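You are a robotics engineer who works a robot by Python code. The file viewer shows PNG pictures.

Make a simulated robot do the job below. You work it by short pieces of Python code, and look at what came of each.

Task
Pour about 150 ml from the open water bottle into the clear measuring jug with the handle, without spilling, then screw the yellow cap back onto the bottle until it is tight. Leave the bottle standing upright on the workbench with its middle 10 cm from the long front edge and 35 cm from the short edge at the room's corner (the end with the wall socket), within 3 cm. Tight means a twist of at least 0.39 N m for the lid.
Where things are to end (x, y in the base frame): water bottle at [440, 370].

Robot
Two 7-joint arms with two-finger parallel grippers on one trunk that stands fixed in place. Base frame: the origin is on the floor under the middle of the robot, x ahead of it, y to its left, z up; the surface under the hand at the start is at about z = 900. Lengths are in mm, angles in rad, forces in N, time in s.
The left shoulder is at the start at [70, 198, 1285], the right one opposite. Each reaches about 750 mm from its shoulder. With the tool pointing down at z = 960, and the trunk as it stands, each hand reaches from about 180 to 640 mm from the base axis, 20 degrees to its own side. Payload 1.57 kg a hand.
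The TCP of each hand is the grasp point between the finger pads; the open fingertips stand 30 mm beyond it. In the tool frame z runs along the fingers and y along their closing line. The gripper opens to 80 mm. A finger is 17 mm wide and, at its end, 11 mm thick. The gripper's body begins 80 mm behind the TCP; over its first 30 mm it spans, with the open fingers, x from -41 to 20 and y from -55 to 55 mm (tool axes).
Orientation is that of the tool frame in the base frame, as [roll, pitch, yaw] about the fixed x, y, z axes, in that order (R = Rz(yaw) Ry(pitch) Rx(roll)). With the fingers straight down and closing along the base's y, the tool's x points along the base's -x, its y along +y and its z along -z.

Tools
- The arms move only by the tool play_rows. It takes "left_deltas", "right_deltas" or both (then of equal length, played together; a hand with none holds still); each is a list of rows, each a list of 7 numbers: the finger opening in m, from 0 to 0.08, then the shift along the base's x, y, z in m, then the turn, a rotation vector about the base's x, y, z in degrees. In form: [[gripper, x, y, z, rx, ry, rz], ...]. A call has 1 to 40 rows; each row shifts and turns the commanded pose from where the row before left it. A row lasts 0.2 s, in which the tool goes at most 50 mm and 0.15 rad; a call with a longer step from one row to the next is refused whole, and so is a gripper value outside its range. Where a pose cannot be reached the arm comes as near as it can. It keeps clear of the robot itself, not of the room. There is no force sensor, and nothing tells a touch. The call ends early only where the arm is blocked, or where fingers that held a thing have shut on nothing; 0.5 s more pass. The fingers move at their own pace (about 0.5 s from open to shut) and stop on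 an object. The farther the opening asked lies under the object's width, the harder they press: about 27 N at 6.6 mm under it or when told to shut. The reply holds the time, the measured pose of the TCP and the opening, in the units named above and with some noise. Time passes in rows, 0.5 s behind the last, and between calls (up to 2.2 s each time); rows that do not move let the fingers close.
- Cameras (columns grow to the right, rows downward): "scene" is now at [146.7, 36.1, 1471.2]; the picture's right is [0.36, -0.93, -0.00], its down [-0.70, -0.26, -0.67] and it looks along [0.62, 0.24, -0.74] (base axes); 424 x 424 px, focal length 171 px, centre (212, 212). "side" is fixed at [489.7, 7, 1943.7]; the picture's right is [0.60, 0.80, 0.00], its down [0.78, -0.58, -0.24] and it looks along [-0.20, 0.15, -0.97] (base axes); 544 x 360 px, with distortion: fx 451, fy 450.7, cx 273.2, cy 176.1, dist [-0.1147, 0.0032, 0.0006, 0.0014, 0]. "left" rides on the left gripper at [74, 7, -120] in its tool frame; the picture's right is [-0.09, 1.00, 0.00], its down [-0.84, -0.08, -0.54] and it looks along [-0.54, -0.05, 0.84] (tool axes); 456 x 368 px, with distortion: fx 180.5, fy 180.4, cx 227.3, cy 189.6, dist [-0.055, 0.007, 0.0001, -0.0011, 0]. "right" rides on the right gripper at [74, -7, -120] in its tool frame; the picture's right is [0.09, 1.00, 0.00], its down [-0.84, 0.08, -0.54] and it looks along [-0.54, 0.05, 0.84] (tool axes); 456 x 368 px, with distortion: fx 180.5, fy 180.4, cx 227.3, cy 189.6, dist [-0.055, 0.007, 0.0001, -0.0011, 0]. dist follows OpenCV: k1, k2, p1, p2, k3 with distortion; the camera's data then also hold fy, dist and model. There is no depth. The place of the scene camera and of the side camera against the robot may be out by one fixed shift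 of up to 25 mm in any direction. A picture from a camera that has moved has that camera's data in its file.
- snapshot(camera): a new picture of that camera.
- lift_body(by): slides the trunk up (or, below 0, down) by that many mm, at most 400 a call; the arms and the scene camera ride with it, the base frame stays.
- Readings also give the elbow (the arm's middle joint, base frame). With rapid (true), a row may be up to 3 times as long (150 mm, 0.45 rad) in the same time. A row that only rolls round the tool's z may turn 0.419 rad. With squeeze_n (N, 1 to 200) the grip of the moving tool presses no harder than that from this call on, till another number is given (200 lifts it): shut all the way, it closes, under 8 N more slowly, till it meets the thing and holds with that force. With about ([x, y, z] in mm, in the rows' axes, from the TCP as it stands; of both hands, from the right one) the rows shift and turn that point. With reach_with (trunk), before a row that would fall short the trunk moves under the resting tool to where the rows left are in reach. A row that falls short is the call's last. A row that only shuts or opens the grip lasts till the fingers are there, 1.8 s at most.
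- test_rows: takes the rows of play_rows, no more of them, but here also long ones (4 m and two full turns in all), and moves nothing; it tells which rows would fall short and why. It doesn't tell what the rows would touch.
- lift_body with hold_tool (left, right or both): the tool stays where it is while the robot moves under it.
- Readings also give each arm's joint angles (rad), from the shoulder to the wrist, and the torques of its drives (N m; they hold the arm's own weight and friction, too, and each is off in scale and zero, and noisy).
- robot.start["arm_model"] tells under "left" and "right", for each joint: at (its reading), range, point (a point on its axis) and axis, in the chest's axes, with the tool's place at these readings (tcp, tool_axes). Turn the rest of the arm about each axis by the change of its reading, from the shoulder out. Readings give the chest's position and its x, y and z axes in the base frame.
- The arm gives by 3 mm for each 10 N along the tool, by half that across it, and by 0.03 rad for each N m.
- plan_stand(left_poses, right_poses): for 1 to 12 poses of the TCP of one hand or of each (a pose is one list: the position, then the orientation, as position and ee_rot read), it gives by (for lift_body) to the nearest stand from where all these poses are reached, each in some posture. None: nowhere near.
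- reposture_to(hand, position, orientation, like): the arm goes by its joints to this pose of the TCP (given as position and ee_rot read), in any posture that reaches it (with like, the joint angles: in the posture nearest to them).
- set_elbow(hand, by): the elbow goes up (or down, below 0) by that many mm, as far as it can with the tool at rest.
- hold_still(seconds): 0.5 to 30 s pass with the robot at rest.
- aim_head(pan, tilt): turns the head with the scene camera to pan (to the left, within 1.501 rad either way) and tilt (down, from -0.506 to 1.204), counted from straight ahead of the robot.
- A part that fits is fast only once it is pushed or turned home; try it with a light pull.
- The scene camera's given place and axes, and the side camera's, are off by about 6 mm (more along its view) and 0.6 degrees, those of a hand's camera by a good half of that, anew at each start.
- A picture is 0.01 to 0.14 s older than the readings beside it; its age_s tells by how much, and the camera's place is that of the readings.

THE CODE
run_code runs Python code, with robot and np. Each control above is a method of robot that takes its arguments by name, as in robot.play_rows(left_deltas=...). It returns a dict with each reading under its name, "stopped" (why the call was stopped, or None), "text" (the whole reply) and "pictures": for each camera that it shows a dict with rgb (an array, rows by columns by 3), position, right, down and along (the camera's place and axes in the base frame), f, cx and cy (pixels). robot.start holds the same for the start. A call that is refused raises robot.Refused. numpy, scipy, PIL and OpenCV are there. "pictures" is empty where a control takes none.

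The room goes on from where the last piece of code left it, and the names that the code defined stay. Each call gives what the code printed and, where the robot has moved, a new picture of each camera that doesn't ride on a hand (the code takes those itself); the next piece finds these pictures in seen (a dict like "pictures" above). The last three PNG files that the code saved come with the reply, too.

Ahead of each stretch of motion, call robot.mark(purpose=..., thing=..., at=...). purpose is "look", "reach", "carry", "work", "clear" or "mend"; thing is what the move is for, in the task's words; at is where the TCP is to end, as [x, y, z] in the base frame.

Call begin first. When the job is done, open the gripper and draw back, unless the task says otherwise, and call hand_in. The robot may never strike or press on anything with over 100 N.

Request:
begin()

```text
The code runs in /workdir/runs/start0.
t: 0.0
left_position: [455.2, 241.0, 1255.5]
left_ee_rot: [-3.141, 0.0, 3.141]
left_width: 79.9
left_joint angles: [-0.529, 2.346, 0.859, 1.738, 2.236, -1.604, 0.698]
left_joint torques: [9.0, 3.57, 5.05, -3.19, -0.73, 0.02, 0.09]
left_elbow: [179.7, 362.3, 1440.8]
right_position: [384.3, -66.5, 1343.3]
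right_ee_rot: [-3.141, -0.002, -3.14]
right_width: 80.0
right_joint angles: [2.241, 0.529, -1.407, 1.689, 2.25, -1.95, 1.346]
right_joint torques: [8.58, 0.29, 6.3, -2.19, -0.69, -0.03, -0.1]
right_elbow: [247.2, -301.4, 1429.8]
trunk travel left (down, up): [-859.0, 81.0]
chest position: [3.8, 1.2, 1285.0]
chest axes: [[1.0, 0.0, -0.0025], [0.0, 1.0, -0.0005], [0.0025, 0.0005, 1.0]]
head pan, tilt: [0.363, 0.836]
at 0 s; pictures: scene, side
```

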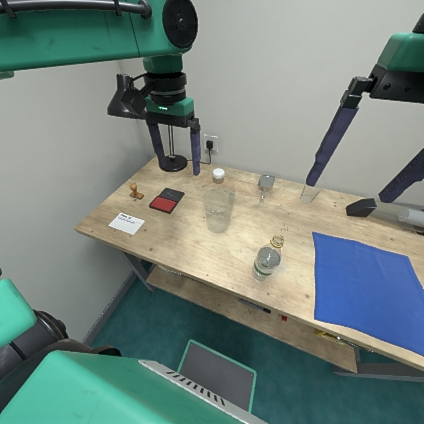

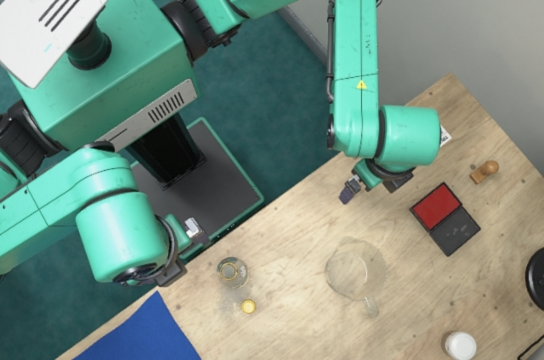

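```python
from PIL import Image
import cv2, json
print(robot.start.keys())
print(robot.start['text'] if 'text' in robot.start else '')
print(robot.start['arm_model'])
def save(pic,name,crop=None,s=3):
    im=Image.fromarray(np.asarray(pic['rgb']).astype(np.uint8))
    if crop: im=im.crop(crop)
    im=im.resize((int(im.width*s),int(im.height*s)),Image.LANCZOS)
    im.save(name)
P0={}
for c in ['scene','side','left','right']:
    r=robot.snapshot(camera=c)
    P0[c]=r['pictures'][c]
    print(c,{k:v for k,v in P0[c].items() if k!='rgb'})
save(P0['scene'],'a.png',(170,150,340,300),6)
save(P0['left'],'b.png',None,2.2)
save(P0['right'],'c.png',None,2.2)
```

```text
dict_keys(['stopped', 'text', 't', 'left_position', 'left_ee_rot', 'left_width', 'left_joint angles', 'left_joint torques', 'left_elbow', 'right_position', 'right_ee_rot', 'right_width', 'right_joint angles', 'right_joint torques', 'right_elbow', 'trunk travel left (down, up)', 'chest position', 'chest axes', 'head pan, tilt', 'pictures', 'arm_model'])
t: 0.0
left_position: [455.2, 241.0, 1255.5]
left_ee_rot: [-3.141, 0.0, 3.141]
left_width: 79.9
left_joint angles: [-0.529, 2.346, 0.859, 1.738, 2.236, -1.604, 0.698]
left_joint torques: [9.0, 3.57, 5.05, -3.19, -0.73, 0.02, 0.09]
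left_elbow: [179.7, 362.3, 1440.8]
right_position: [384.3, -66.5, 1343.3]
right_ee_rot: [-3.141, -0.002, -3.14]
right_width: 80.0
right_joint angles: [2.241, 0.529, -1.407, 1.689, 2.25, -1.95, 1.346]
right_joint torques: [8.58, 0.29, 6.3, -2.19, -0.69, -0.03, -0.1]
right_elbow: [247.2, -301.4, 1429.8]
trunk travel left (down, up): [-859.0, 81.0]
chest position: [3.8, 1.2, 1285.0]
chest axes: [[1.0, 0.0, -0.0025], [0.0, 1.0, -0.0005], [0.0025, 0.0005, 1.0]]
head pan, tilt: [0.363, 0.836]
{'left': {'at': [-0.52953, 2.34485, 0.85905, 1.73887, 2.23594, -1.60396, 0.69743], 'range': [[-1.15192, 2.96706], [-0.40143, 2.56563], [-2.56563, 2.56563], [0.03491, 2.51327], [-2.86234, 2.86234], [-2.00713, 2.00713], [-3.00197, 3.00197]], 'point': [[66.8, 132.9, 0.5], [66.8, 197.7, 0.6], [93.2, 251.3, 45.9], [177.9, 361.6, 155.5], [261.3, 320.2, 176.0], [446.8, 239.8, 183.2], [447.0, 239.8, 128.2]], 'axis': [[0.0, -1.0, -0.0005], [0.8643, 0.0003, -0.5029], [-0.3516, -0.7148, -0.6046], [0.4196, 0.457, -0.7843], [-0.7663, 0.6415, -0.0362], [-0.6418, -0.7668, -0.0033], [-0.0044, -0.0006, 1.0]], 'slides': [False, False, False, False, False, False, False], 'tcp': [447.7, 239.9, -26.8], 'tool_axes': [[-1.0, -0.0006, -0.0044], [-0.0006, 1.0, 0.0006], [0.0044, 0.0006, -1.0]]}, 'right': {'at': [2.24083, 0.52953, -1.40691, 1.69, 2.24955, -1.94988, 1.34582], 'range': [[-1.15192, 2.96706], [-0.40143, 2.56563], [-2.56563, 2.56563], [0.03491, 2.51327], [-2.86234, 2.86234], [-2.00713, 2.00713], [-3.00197, 3.00197]], 'point': [[66.8, -134.2, 0.4], [66.8, -199.0, 0.4], [117.4, -236.9, 40.7], [243.5, -301.6, 146.8], [281.8, -230.1, 197.0], [377.7, -67.4, 269.2], [378.0, -67.4, 214.2]], 'axis': [[0.0, -1.0, -0.0005], [0.623, 0.0004, -0.7822], [0.6751, -0.5054, 0.5374], [-0.6791, -0.1411, 0.7204], [0.2059,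 0.9054, 0.3714], [0.9748, -0.2232, 0.0037], [0.0039, 0.0005, -1.0]], 'slides': [False, False, False, False, False, False, False], 'tcp': [378.6, -67.3, 59.2], 'tool_axes': [[-1.0, 0.0002, -0.0039], [0.0002, 1.0, 0.0005], [0.0039, 0.0005, -1.0]]}}
scene {'position': array([ 146.7,   36.1, 1471.2]), 'right': array([ 3.551e-01, -9.348e-01, -4.000e-04]), 'down': array([-0.6952, -0.2638, -0.6687]), 'along': array([ 0.625 ,  0.2377, -0.7435]), 'f': 171.1, 'cx': 212.0, 'cy': 212.0, 'age_s': 0.026}
side {'position': array([ 489.7,    7. , 1943.7]), 'right': array([0.5962, 0.8028, 0.    ]), 'down': array([ 0.7786, -0.5782, -0.2437]), 'along': array([-0.1957,  0.1453, -0.9698]), 'f': 451.0, 'cx': 273.2, 'cy': 176.1, 'fy': 450.7, 'dist': array([-0.1147,  0.0032,  0.0006,  0.0014,  0.    ]), 'model': 'radial', 'age_s': 0.022}
left {'position': array([ 380. ,  247.8, 1376.1]), 'right': array([ 0.092 ,  0.9958, -0.0013]), 'down': array([ 0.8363, -0.0766,  0.5429]), 'along': array([ 0.5405, -0.0509, -0.8398]), 'f': 180.5, 'cx': 227.3, 'cy': 189.6, 'fy': 180.4, 'dist': array([-0.055 ,  0.007 ,  0.0001, -0.0011,  0.    ]), 'model': 'radial', 'age_s': 0.04}
right {'position': array([ 311. ,  -72.5, 1463.1]), 'right': array([-9.200e-02,  9.958e-01, -3.000e-04]), 'down': array([0.8379, 0.0775, 0.5403]), 'along': array([ 0.5379,  0.0494, -0.8415]), 'f': 180.5, 'cx': 227.3, 'cy': 189.6, 'fy': 180.4, 'dist': array([-0.055 ,  0.007 ,  0.0001, -0.0011,  0.    ]), 'model': 'radial', 'age_s': 0.043}
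at 0 s; pictures: a.png, b.png, c.png
```

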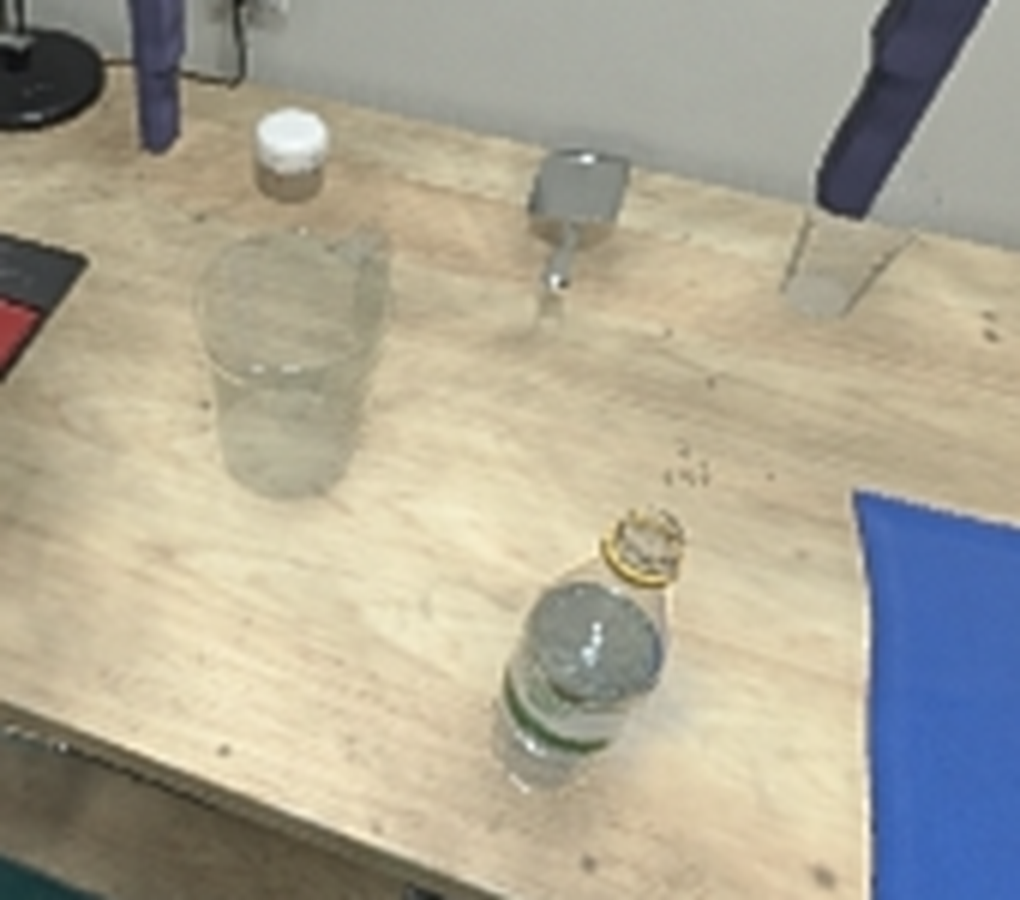

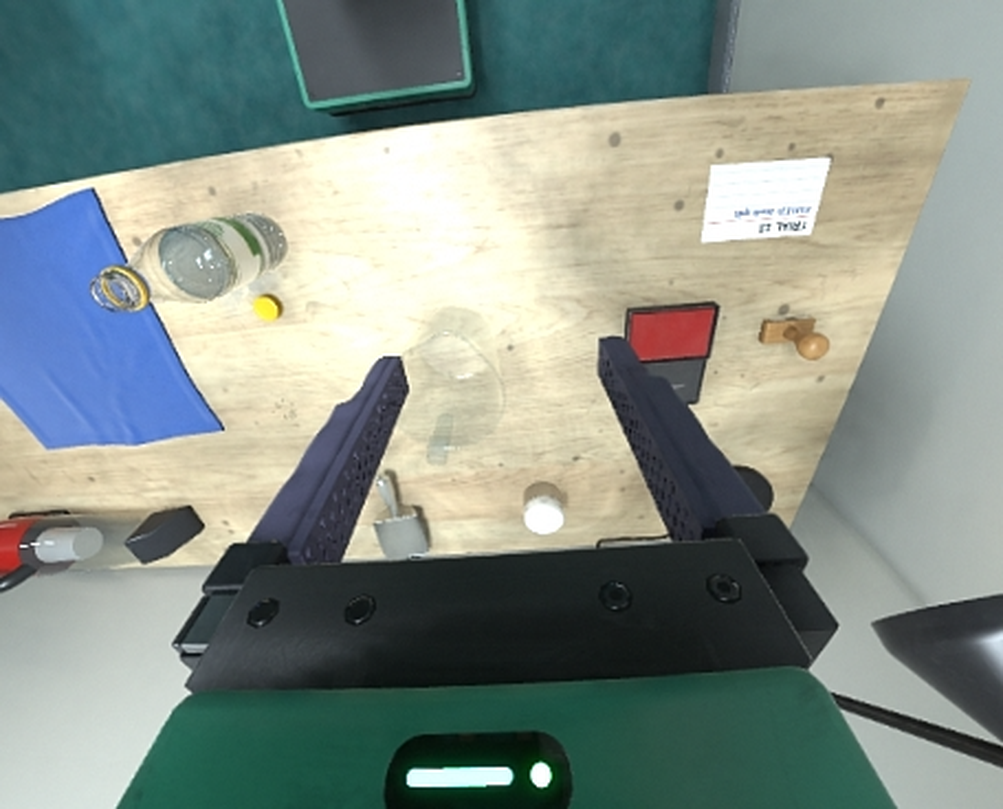

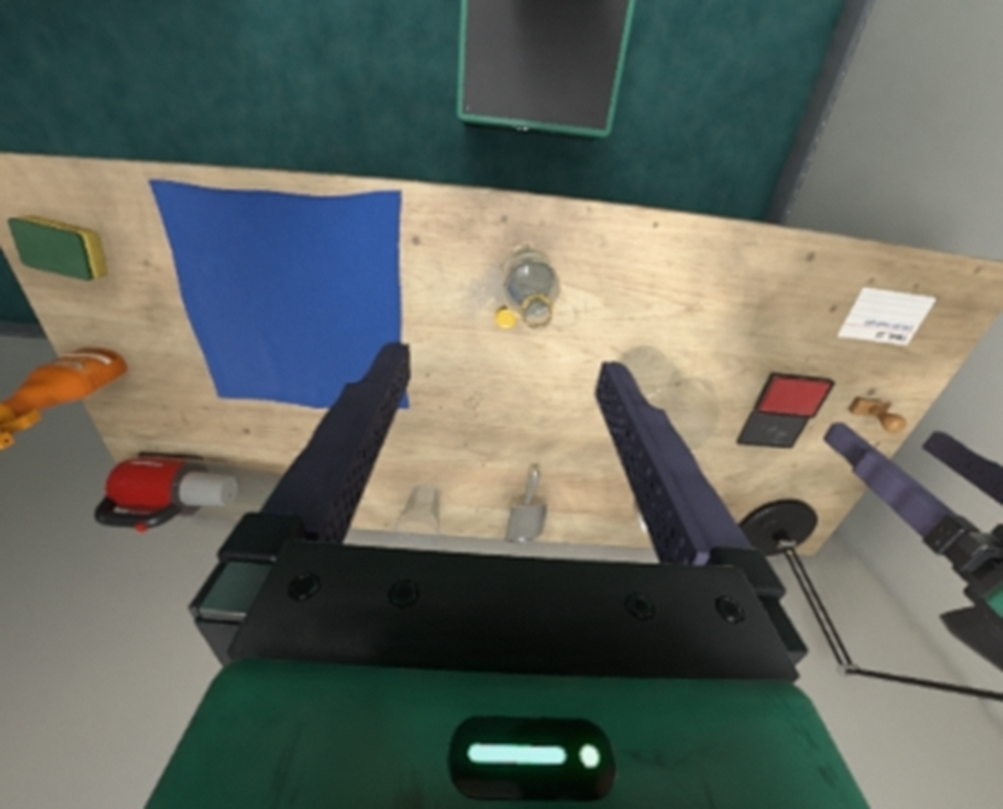

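```python
from PIL import ImageDraw
def KD(p):
    K=np.array([[p['f'],0,p['cx']],[0,p.get('fy',p['f']),p['cy']],[0,0,1.]])
    return K,np.array(p.get('dist',np.zeros(5)),float)
def Rc(p): return np.array([p['right'],p['down'],p['along']],float)
def ray(p,u,v):
    K,D=KD(p)
    xy=cv2.undistortPointsIter(np.array([[[u,v]]],float),K,D,None,None,(cv2.TERM_CRITERIA_COUNT|cv2.TERM_CRITERIA_EPS,100,1e-9))[0,0]
    d=Rc(p).T@np.array([xy[0],xy[1],1]); return np.array(p['position'],float),d/np.linalg.norm(d)
def onz(p,u,v,z):
    o,d=ray(p,u,v); return o+d*(z-o[2])/d[2]
def proj(p,X):
    X=np.atleast_2d(np.array(X,float)); K,D=KD(p)
    c=(X-np.array(p['position']))@Rc(p).T
    return cv2.projectPoints(c,np.zeros(3),np.zeros(3),K,D)[0][:,0]
def tri(*obs):
    A=np.zeros((3,3));b=np.zeros(3);rs=[]
    for p,u,v in obs:
        o,d=ray(p,u,v);M=np.eye(3)-np.outer(d,d);A+=M;b+=M@o;rs.append((o,M))
    X=np.linalg.solve(A,b)
    return X.round(1),[round(float(np.linalg.norm(M@(X-o))),1) for o,M in rs]
def avgsnap(c,n=8):
    ps=[robot.snapshot(camera=c)['pictures'][c] for i in range(n)]
    p=dict(ps[-1]); p['rgb']=np.mean([np.asarray(q['rgb'],float) for q in ps],0)
    for k in ['position','right','down','along']: p[k]=np.mean([q[k] for q in ps],0)
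    return p
def zoom(pic,name,crop,s=8,curves=(),enh=False,step=10):
    a=np.asarray(pic['rgb'],float)[crop[1]:crop[3],crop[0]:crop[2]]
    if enh:
        lo,hi=np.percentile(a,1,axis=(0,1)),np.percentile(a,99.5,axis=(0,1)); a=(a-lo)/(hi-lo)*255
    a=cv2.resize(a,None,fx=s,fy=s,interpolation=cv2.INTER_CUBIC)
    im=Image.fromarray(np.clip(a,0,255).astype(np.uint8)); d=ImageDraw.Draw(im)
    T=lambda u,v:((u-crop[0]+.5)*s,(v-crop[1]+.5)*s)
    for u in range(-(-crop[0]//step)*step,crop[2],step):
        x=T(u,0)[0]; d.line([(x,0),(x,8)],fill='red'); d.text((x+2,8),str(u),fill='red')
    for v in range(-(-crop[1]//step)*step,crop[3],step):
        y=T(0,v)[1]; d.line([(0,y),(8,y)],fill='red'); d.text((10,y-5),str(v),fill='red')
    for X,col in curves:
        for u,v in proj(pic,X):
            x,y=T(u,v); d.ellipse([x-1,y-1,x+1,y+1],fill=col)
    im.save(name)
t0=robot.snapshot(camera='side')
print(t0.get('t'))
A0={c:avgsnap(c,6) for c in ['scene','side','left','right']}
print(robot.snapshot(camera='side').get('t'))
zoom(A0['left'],'a.png',(30,80,150,160),9)
zoom(A0['side'],'b.png',(200,225,400,330),6)
zoom(A0['right'],'c.png',(210,100,340,215),8)
```

```text
None
None
at 0 s; pictures: a.png, b.png, c.png
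```

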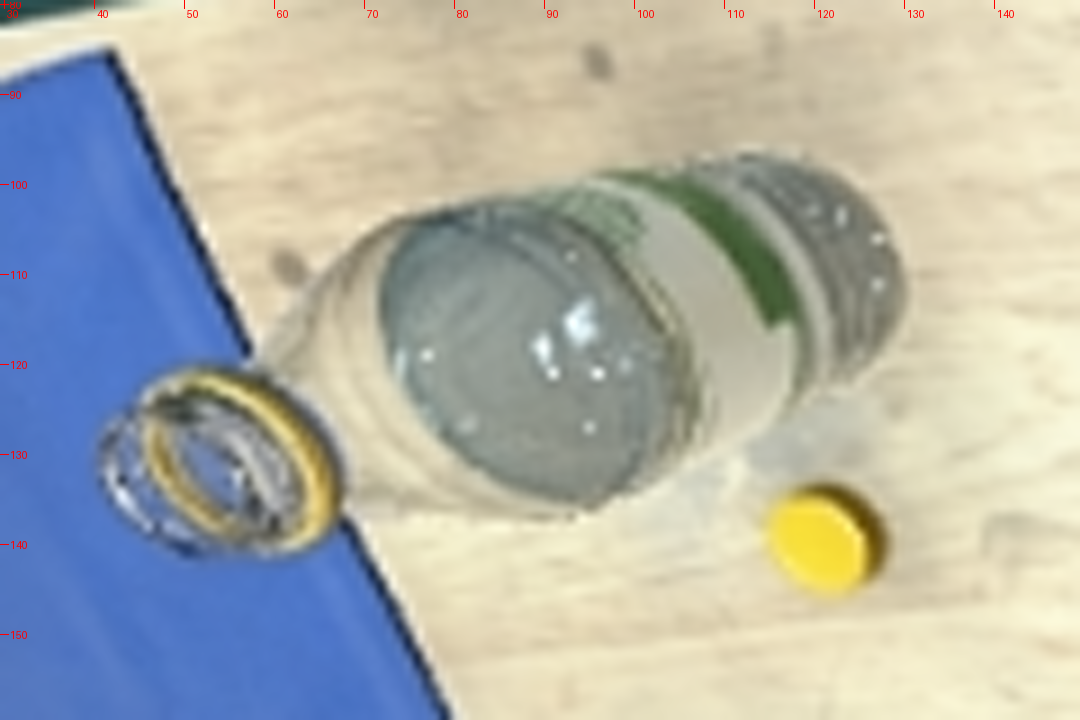

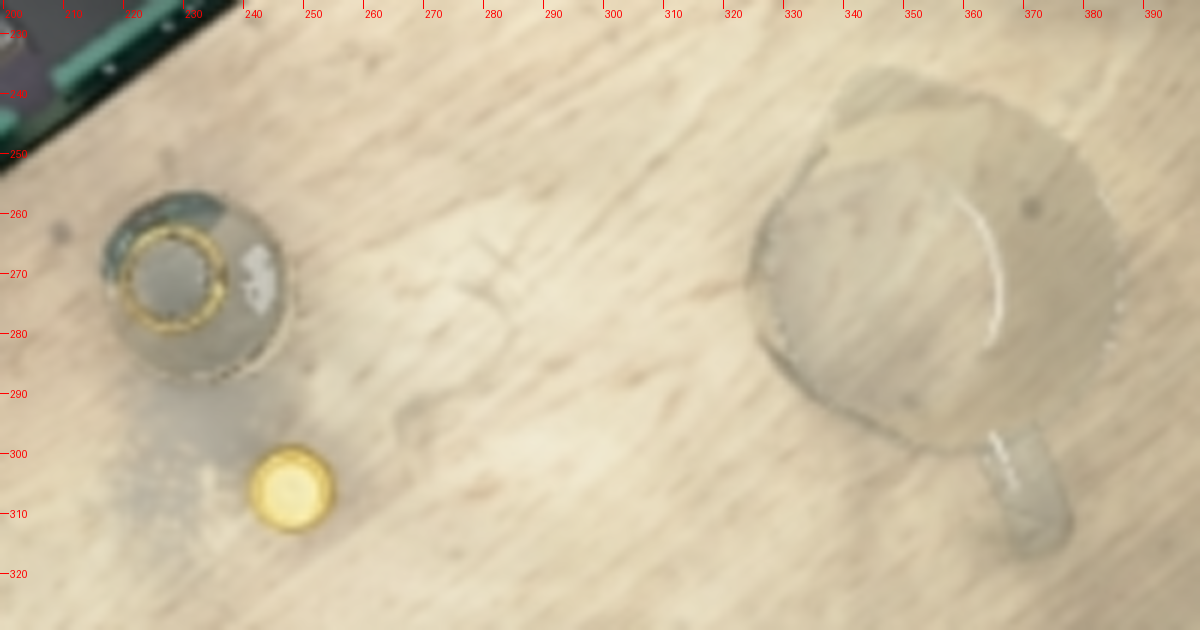

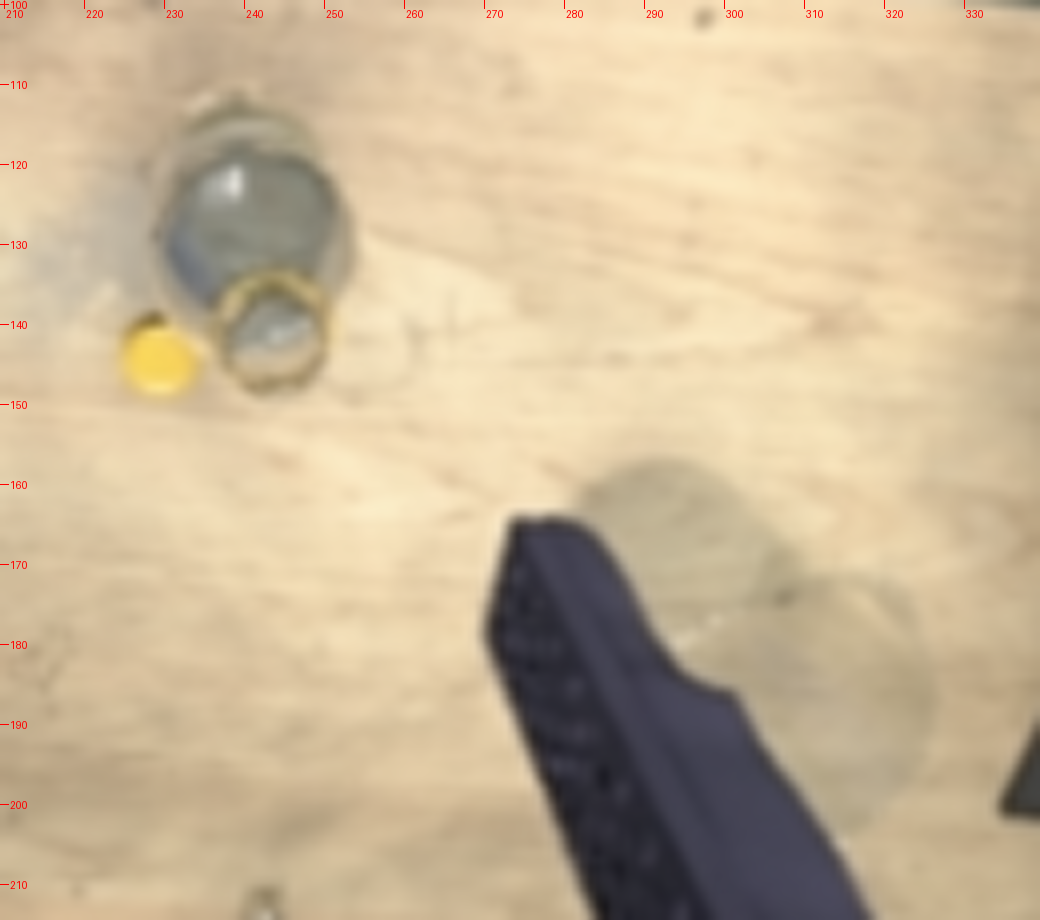

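```python
L,R,S,C=A0['left'],A0['right'],A0['side'],A0['scene']
print('cap top',tri((L,120.3,139.8),(R,229.2,144.3)),tri((L,120.3,139.8),(R,229.2,144.3),(S,248,306)))
print('ring',tri((L,56,131),(R,243.3,140.6)),tri((L,56,131),(R,243.3,140.6),(S,228.3,270.6),(C,277,240.7)))
print('knot',tri((L,95.7,86.5),(R,228.5,99),(S,209.5,263.3)))
for p,uv in [(L,(120.3,139.8)),(R,(229.2,144.3)),(S,(248,306))]: print(onz(p,*uv,915))
print('jug',onz(S,346,272,900),onz(S,356.5,270,1040))
zoom(A0['left'],'a.png',(165,125,255,225),10,enh=True)
zoom(A0['scene'],'b.png',(190,175,300,290),9,enh=True)
zoom(A0['side'],'c.png',(0,0,544,360),2.4,step=50)
```

```text
cap top (array([496.4, -49.6, 909. ]), [0.7, 0.7]) (array([492.9, -53.4, 910.4]), [5.7, 4.3, 9.6])
ring (array([ 423.3,  -29.3, 1097.1]), [0.9, 0.9]) (array([ 420.8,  -33.1, 1101.1]), [6.3, 3.4, 9.5, 3.3])
knot (array([364.1, -69. , 899. ]), [4.9, 5.8, 10.1])
[495.58084401 -46.02373473 915.        ]
[493.63058031 -49.81795033 915.        ]
[486.91485023 -60.59141892 915.        ]
jug [559.25553313 162.06937969 900.        ] [ 559.44213421  160.37783794 1040.        ]
at 0 s; pictures: a.png, b.png, c.png
```

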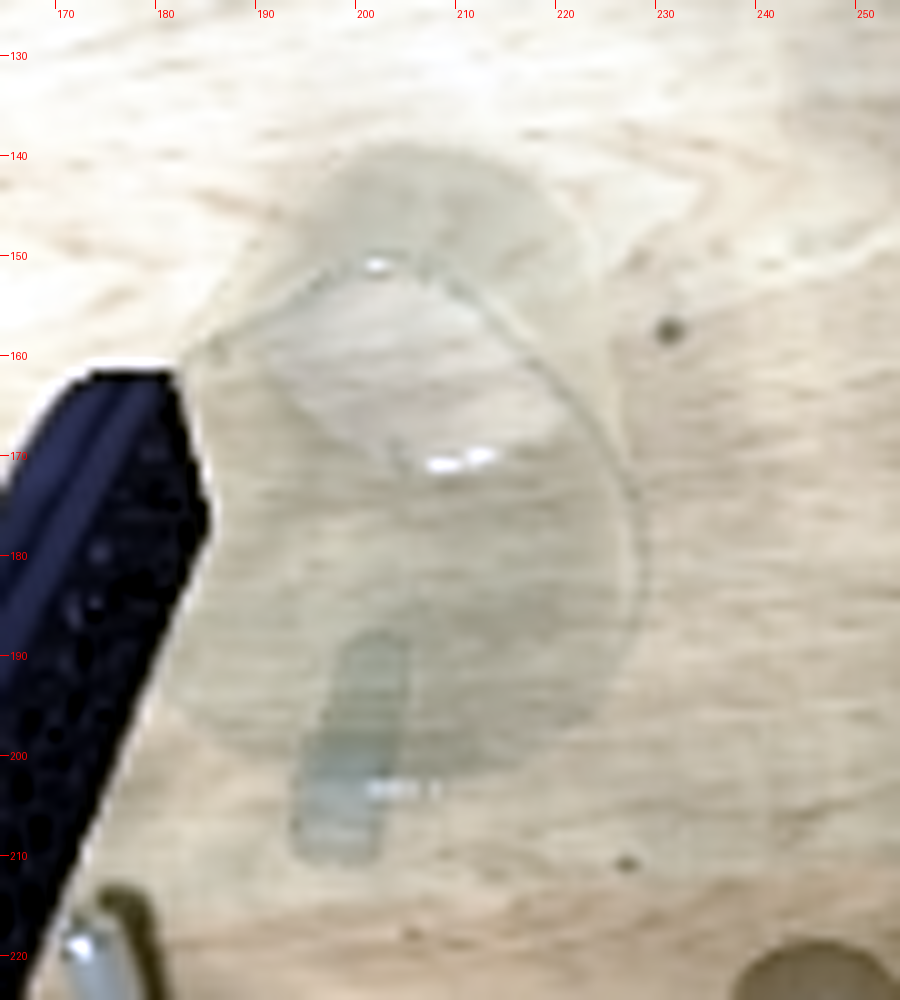

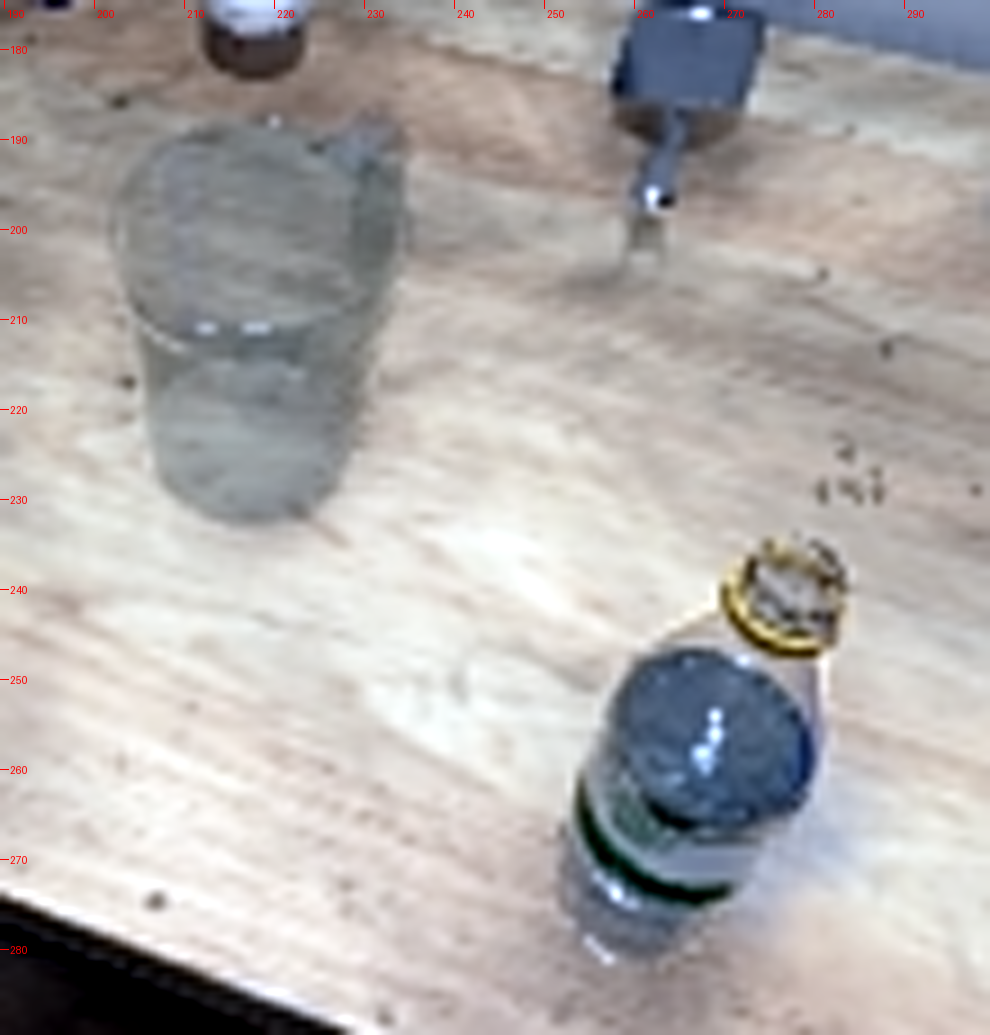

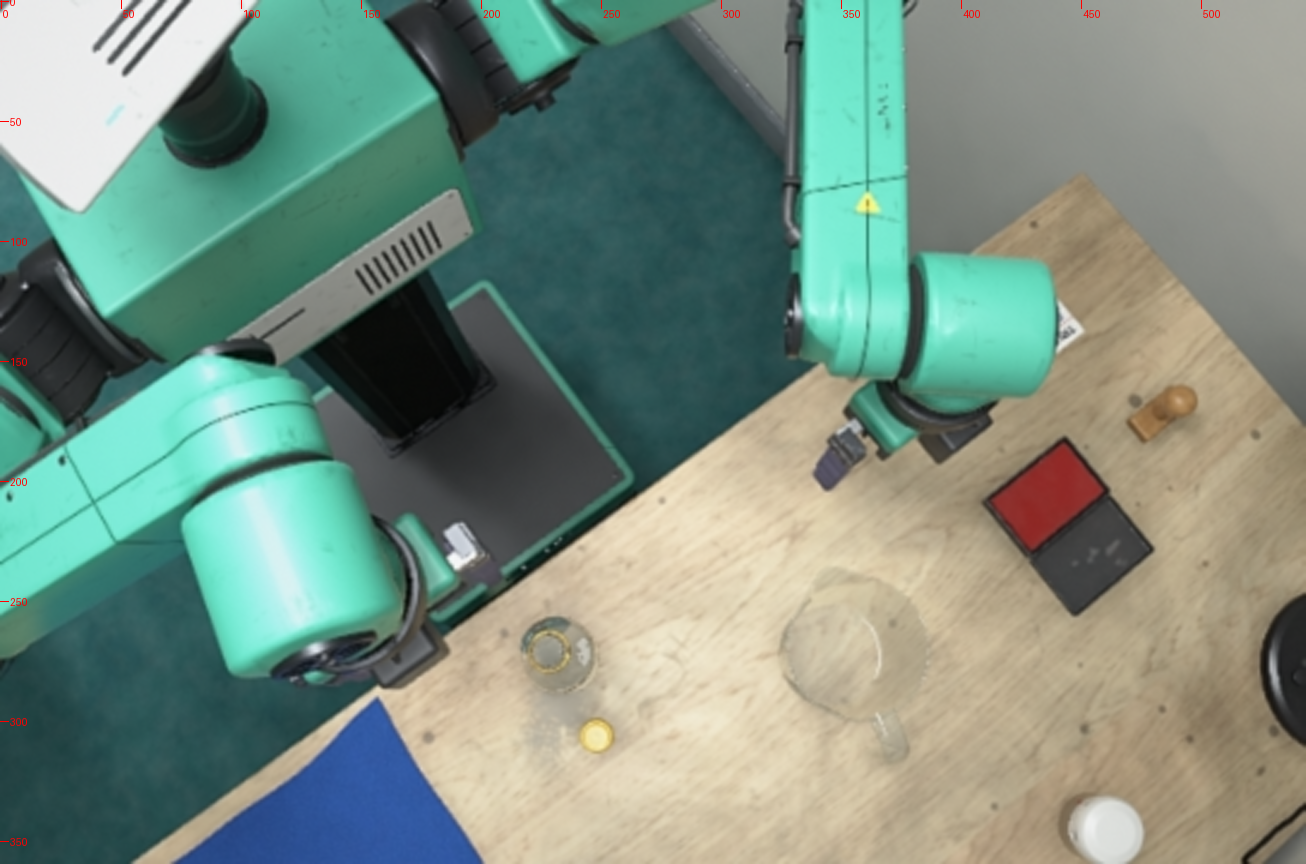

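```python
def ortho(p,z=900,x0=300,x1=980,y0=-500,y1=760,res=1.0):
    xs=np.arange(x1,x0,-res); ys=np.arange(y1,y0,-res)
    X,Y=np.meshgrid(xs,ys,indexing='ij')
    pts=np.stack([X.ravel(),Y.ravel(),np.full(X.size,z)],1)
    c=(pts-np.array(p['position']))@Rc(p).T
    K,D=KD(p); x=c[:,0]/c[:,2]; y=c[:,1]/c[:,2]; r2=x*x+y*y
    k=1+D[0]*r2+D[1]*r2*r2
    xd=x*k+2*D[2]*x*y+D[3]*(r2+2*x*x); yd=y*k+D[2]*(r2+2*y*y)+2*D[3]*x*y
    u=(K[0,0]*xd+K[0,2]).reshape(X.shape).astype(np.float32); v=(K[1,1]*yd+K[1,2]).reshape(X.shape).astype(np.float32)
    return cv2.remap(np.asarray(p['rgb'],np.float32),u,v,cv2.INTER_CUBIC)
def saveortho(p,name):
    im=Image.fromarray(np.clip(ortho(p),0,255).astype(np.uint8)); d=ImageDraw.Draw(im)
    for y in range(-500,760,100): d.text((760-y,0),'|%d'%y,fill='red')
    for x in range(300,980,100): d.text((0,980-x-5),'-%d'%x,fill='red')
    im.save(name)
saveortho(L,'a.png');saveortho(R,'b.png');saveortho(C,'c.png')
```

```text
at 0 s; pictures: a.png, b.png, c.png
```

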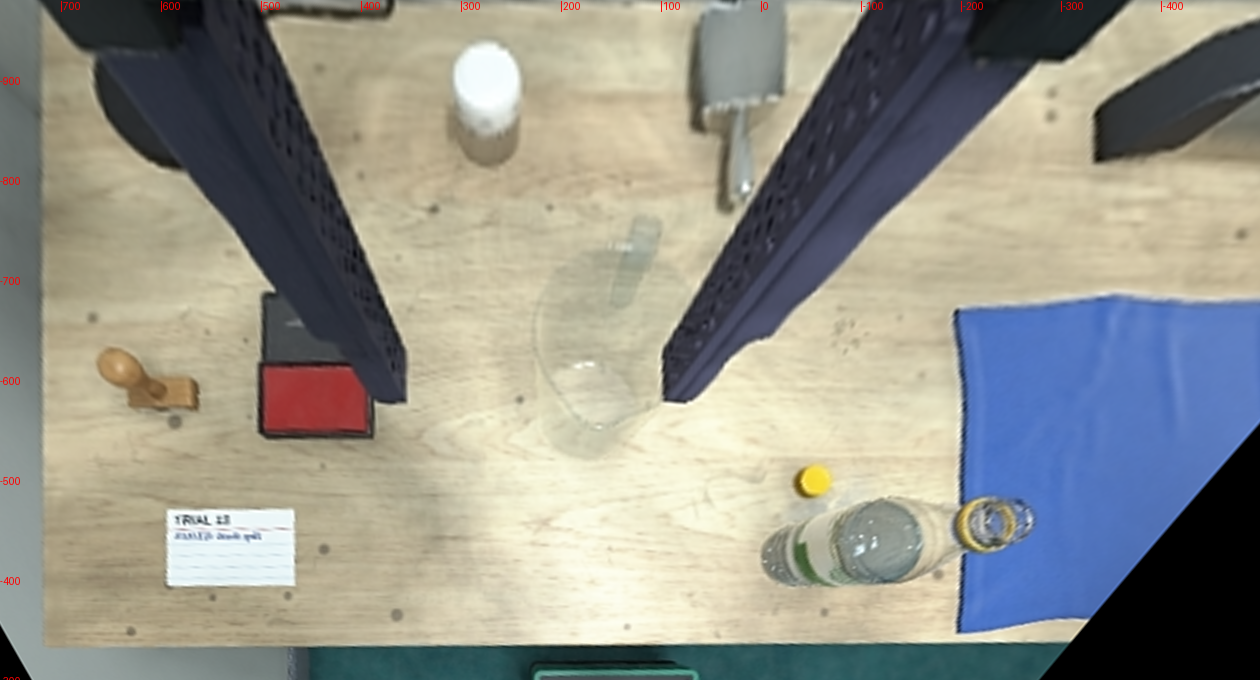

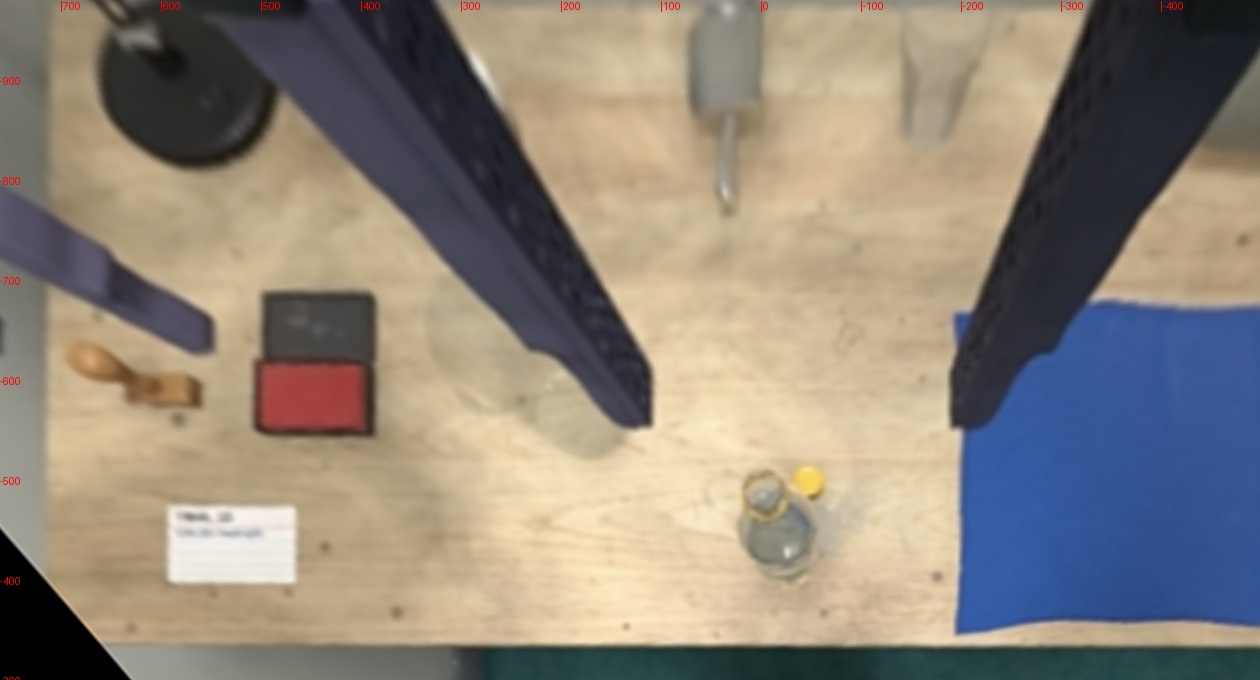

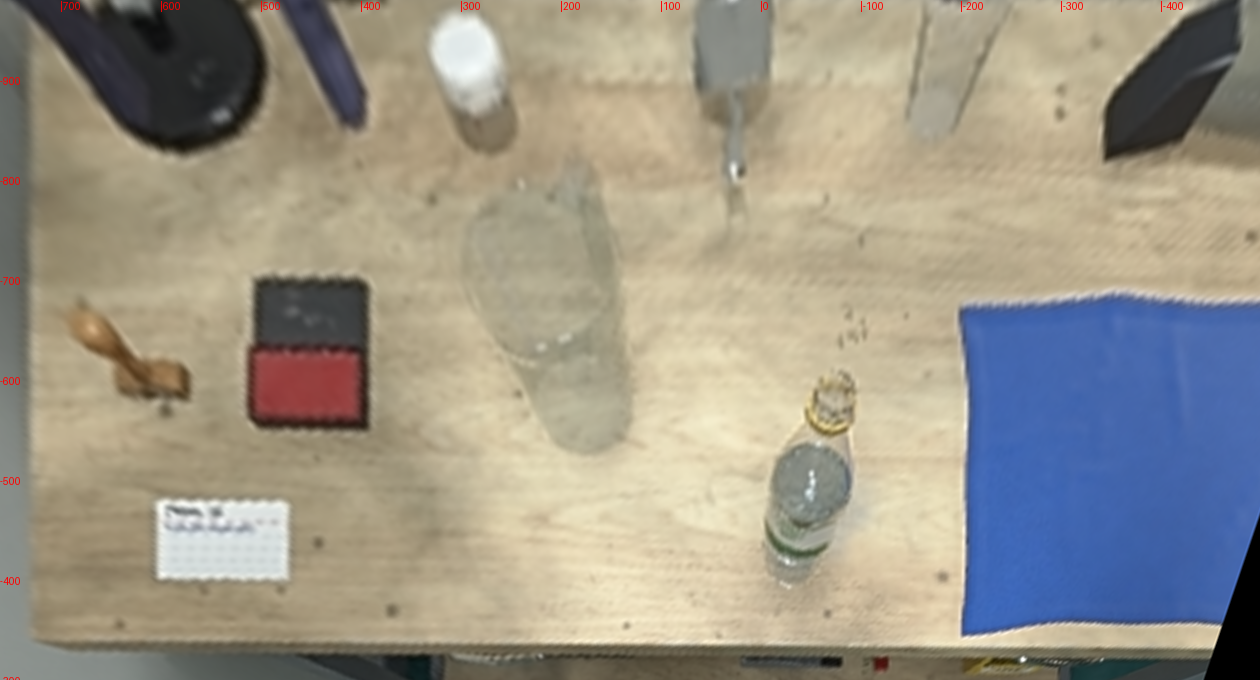

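```python
from scipy.optimize import least_squares
from scipy.spatial.transform import Rotation as Ro
from scipy import ndimage as ndi
knots_o=[(131,631),(396,614),(324,549),(175,421),(627,626),(520,399),(825,612),(938,575),(1242,235),(433,209),(92,317),(288,595)]
knots=[np.array([980-v,760-u,900.]) for u,v in knots_o]
def findspot(p,X,rad=3):
    u,v=proj(p,X)[0]; g=np.asarray(p['rgb'],float).mean(2)
    H,W=g.shape
    if not(8<u<W-8 and 8<v<H-8): return None
    dog=ndi.gaussian_filter(g,3)-ndi.gaussian_filter(g,1.0)
    us=np.arange(u-rad,u+rad,0.1); vs=np.arange(v-rad,v+rad,0.1)
    V,U=np.meshgrid(vs,us,indexing='ij'); m=ndi.map_coordinates(dog,[V,U],order=3)
    i=np.unravel_index(m.argmax(),m.shape)
    if min(i)==0 or i[0]==len(vs)-1 or i[1]==len(us)-1 or g[int(v),int(u)]<90: return None
    return U[i],V[i],m[i]
cams={'L':L,'R':R,'C':C,'S':S}
offs={'L':lambda X:X,'R':lambda X:X,'S':lambda X:X+np.array([-7,-10,0]),'C':lambda X:X+np.array([(X[0]-340)*.025,(X[1]-130)*.02,0])}
obs=[]
for i,X in enumerate(knots):
    s=''
    for n,p in cams.items():
        f=findspot(p,offs[n](X),3.5 if n=='S' else 2.5)
        if f and f[2]>1.5:
            obs.append((i,n,f[0],f[1])); s+=' %s %s (%.0f)'%(n,onz(p,f[0],f[1],900)[:2].round(1),f[2])
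    print(i,s)
```

```text
0  L [348.1 629.6] (32) R [351.4 629.1] (12) S [342.1 615. ] (21)
1  L [366.8 363.9] (27) R [367.7 363.6] (25) C [370.  368.3] (27) S [358.  359.2] (22)
2  L [431.2 436.3] (32) R [433.  435.3] (18) C [437.  442.3] (21) S [430.6 425.2] (5)
3  L [557.9 585. ] (29) R [560.  581.9] (17) S [549.7 569.8] (25)
4  L [353.5 133.4] (27) R [353.8 134.2] (19) C [354.9 133.6] (17) S [344.4 121.1] (22)
5  L [580.8 240.7] (31) R [579. 239.] (16) C [586.6 243.4] (9) S [572.  227.1] (16)
6  L [368.1 -64. ] (27) R [367.3 -63.6] (18) C [366.8 -67.3] (22) S [358.2 -76.8] (20)
7  L [ 405.2 -177.9] (32) R [ 403.5 -176.8] (30) C [ 403.5 -182.5] (33) S [ 394.8 -190.5] (30)
8  L [ 746.5 -481.9] (23) R [ 740.3 -482.9] (19) C [ 744.1 -491.5] (24)
9  L [770.5 326.7] (28) C [781.3 327.9] (12) S [762.2 311.4] (27)
10  L [662.3 667.8] (23) S [655.2 650.6] (26)
11  L [385.4 472.6] (31) R [390.1 473.4] (24) C [393.  480.9] (24)
at 0 s; pictures: none, as the robot has not moved
```

```python
obs=[o for o in obs if not (o[1]=='S' and o[0] in (1,2)) and o[0]!=11]
extra=[(0,'L',120.3,139.8),(0,'R',229.2,144.3),(0,'S',248,306),(1,'L',56,131),(1,'R',243.3,140.6),(1,'S',228.3,270.6),(1,'C',276.5,241)]
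def adj(p,d):
    q=dict(p); M=Rc(p); q['position']=np.array(p['position'])+M.T@d[:3]
    M2=Ro.from_rotvec(d[3:]).as_matrix()@M; q['right'],q['down'],q['along']=M2; return q
names=['L','R','C','S']; sig={'L':[2]*3+[.004]*3,'R':[2]*3+[.004]*3,'C':[12]*3+[.007]*3,'S':[12]*3+[.007]*3}
def res(x):
    cs={n:adj(cams[n],x[6*i:6*i+6]) for i,n in enumerate(names)}; z=x[24]; K=x[25:25+22].reshape(-1,2); E=x[47:].reshape(-1,3); r=[]
    for i,n,u,v in obs: r+=list((proj(cs[n],[K[i,0],K[i,1],z])[0]-[u,v])/.25)
    for i,n,u,v in extra: r+=list((proj(cs[n],E[i])[0]-[u,v])/.5)
    for i,n in enumerate(names): r+=list(x[6*i:6*i+6]/sig[n])
    r.append((z-900)/3)
    return r
x0=np.r_[np.zeros(24),900,np.array(knots)[:11,:2].ravel(),496,-49,912,423,-29,1097]
so=least_squares(res,x0,x_scale='jac'); x=so.x
print(so.cost,x[24],x[47:].reshape(-1,3)); CAL={n:x[6*i:6*i+6] for i,n in enumerate(names)}
KN=np.c_[x[25:47].reshape(-1,2),np.full(11,x[24])]
np.set_printoptions(suppress=True,precision=4,linewidth=160); print(CAL); print(KN)
La,Ra,Ca,Sa=[adj(cams[n],CAL[n]) for n in names]
def circ(c,r,z,n=60):
    t=np.linspace(0,2*np.pi,n,endpoint=False); return np.c_[c[0]+r*np.cos(t),c[1]+r*np.sin(t),np.full(n,z)]
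b=x[50:52]; cp=x[47:49]
cur=[(circ(b,16,x[52]),'red'),(circ(b,13.5,x[52]+15),'magenta'),(circ(b,30,1020),'cyan'),(circ(b,30,905),'blue'),(circ(b,30,1045),'green'),(circ(cp,15.5,x[49]),'red'),(circ(cp,15.5,900),'blue')]
zoom(La,'a.png',(30,80,150,160),10,cur)
zoom(Ca,'b.png',(235,225,300,290),14,cur)
zoom(Sa,'c.png',(205,245,270,320),13,cur)
```

```text
9.084425493805922 900.4119711886046 [[ 495.94138933  -48.973676    911.28178823]
 [ 423.18718141  -29.0919503  1097.53567018]]
{'L': array([-0.0377, -0.2788,  0.7592,  0.0009,  0.0029, -0.0027]), 'R': array([-0.2244,  0.0794, -1.0215,  0.0019, -0.0005,  0.0028]), 'C': array([-2.9579,  2.9091, 10.2474,  0.002 , -0.0026,  0.0072]), 'S': array([ 9.9793,  1.6146,  0.7462, -0.0015, -0.0048,  0.0022])}
[[ 350.3119  627.9761  900.412 ]
 [ 367.6598  362.9386  900.412 ]
 [ 432.4634  434.9801  900.412 ]
 [ 558.8503  582.67    900.412 ]
 [ 353.7727  133.2495  900.412 ]
 [ 580.5844  239.679   900.412 ]
 [ 367.6662  -64.2548  900.412 ]
 [ 404.2781 -177.7486  900.412 ]
 [ 743.7194 -483.5276  900.412 ]
 [ 770.9475  324.3498  900.412 ]
 [ 663.8126  664.6649  900.412 ]]
at 0 s; pictures: a.png, b.png, c.png
```

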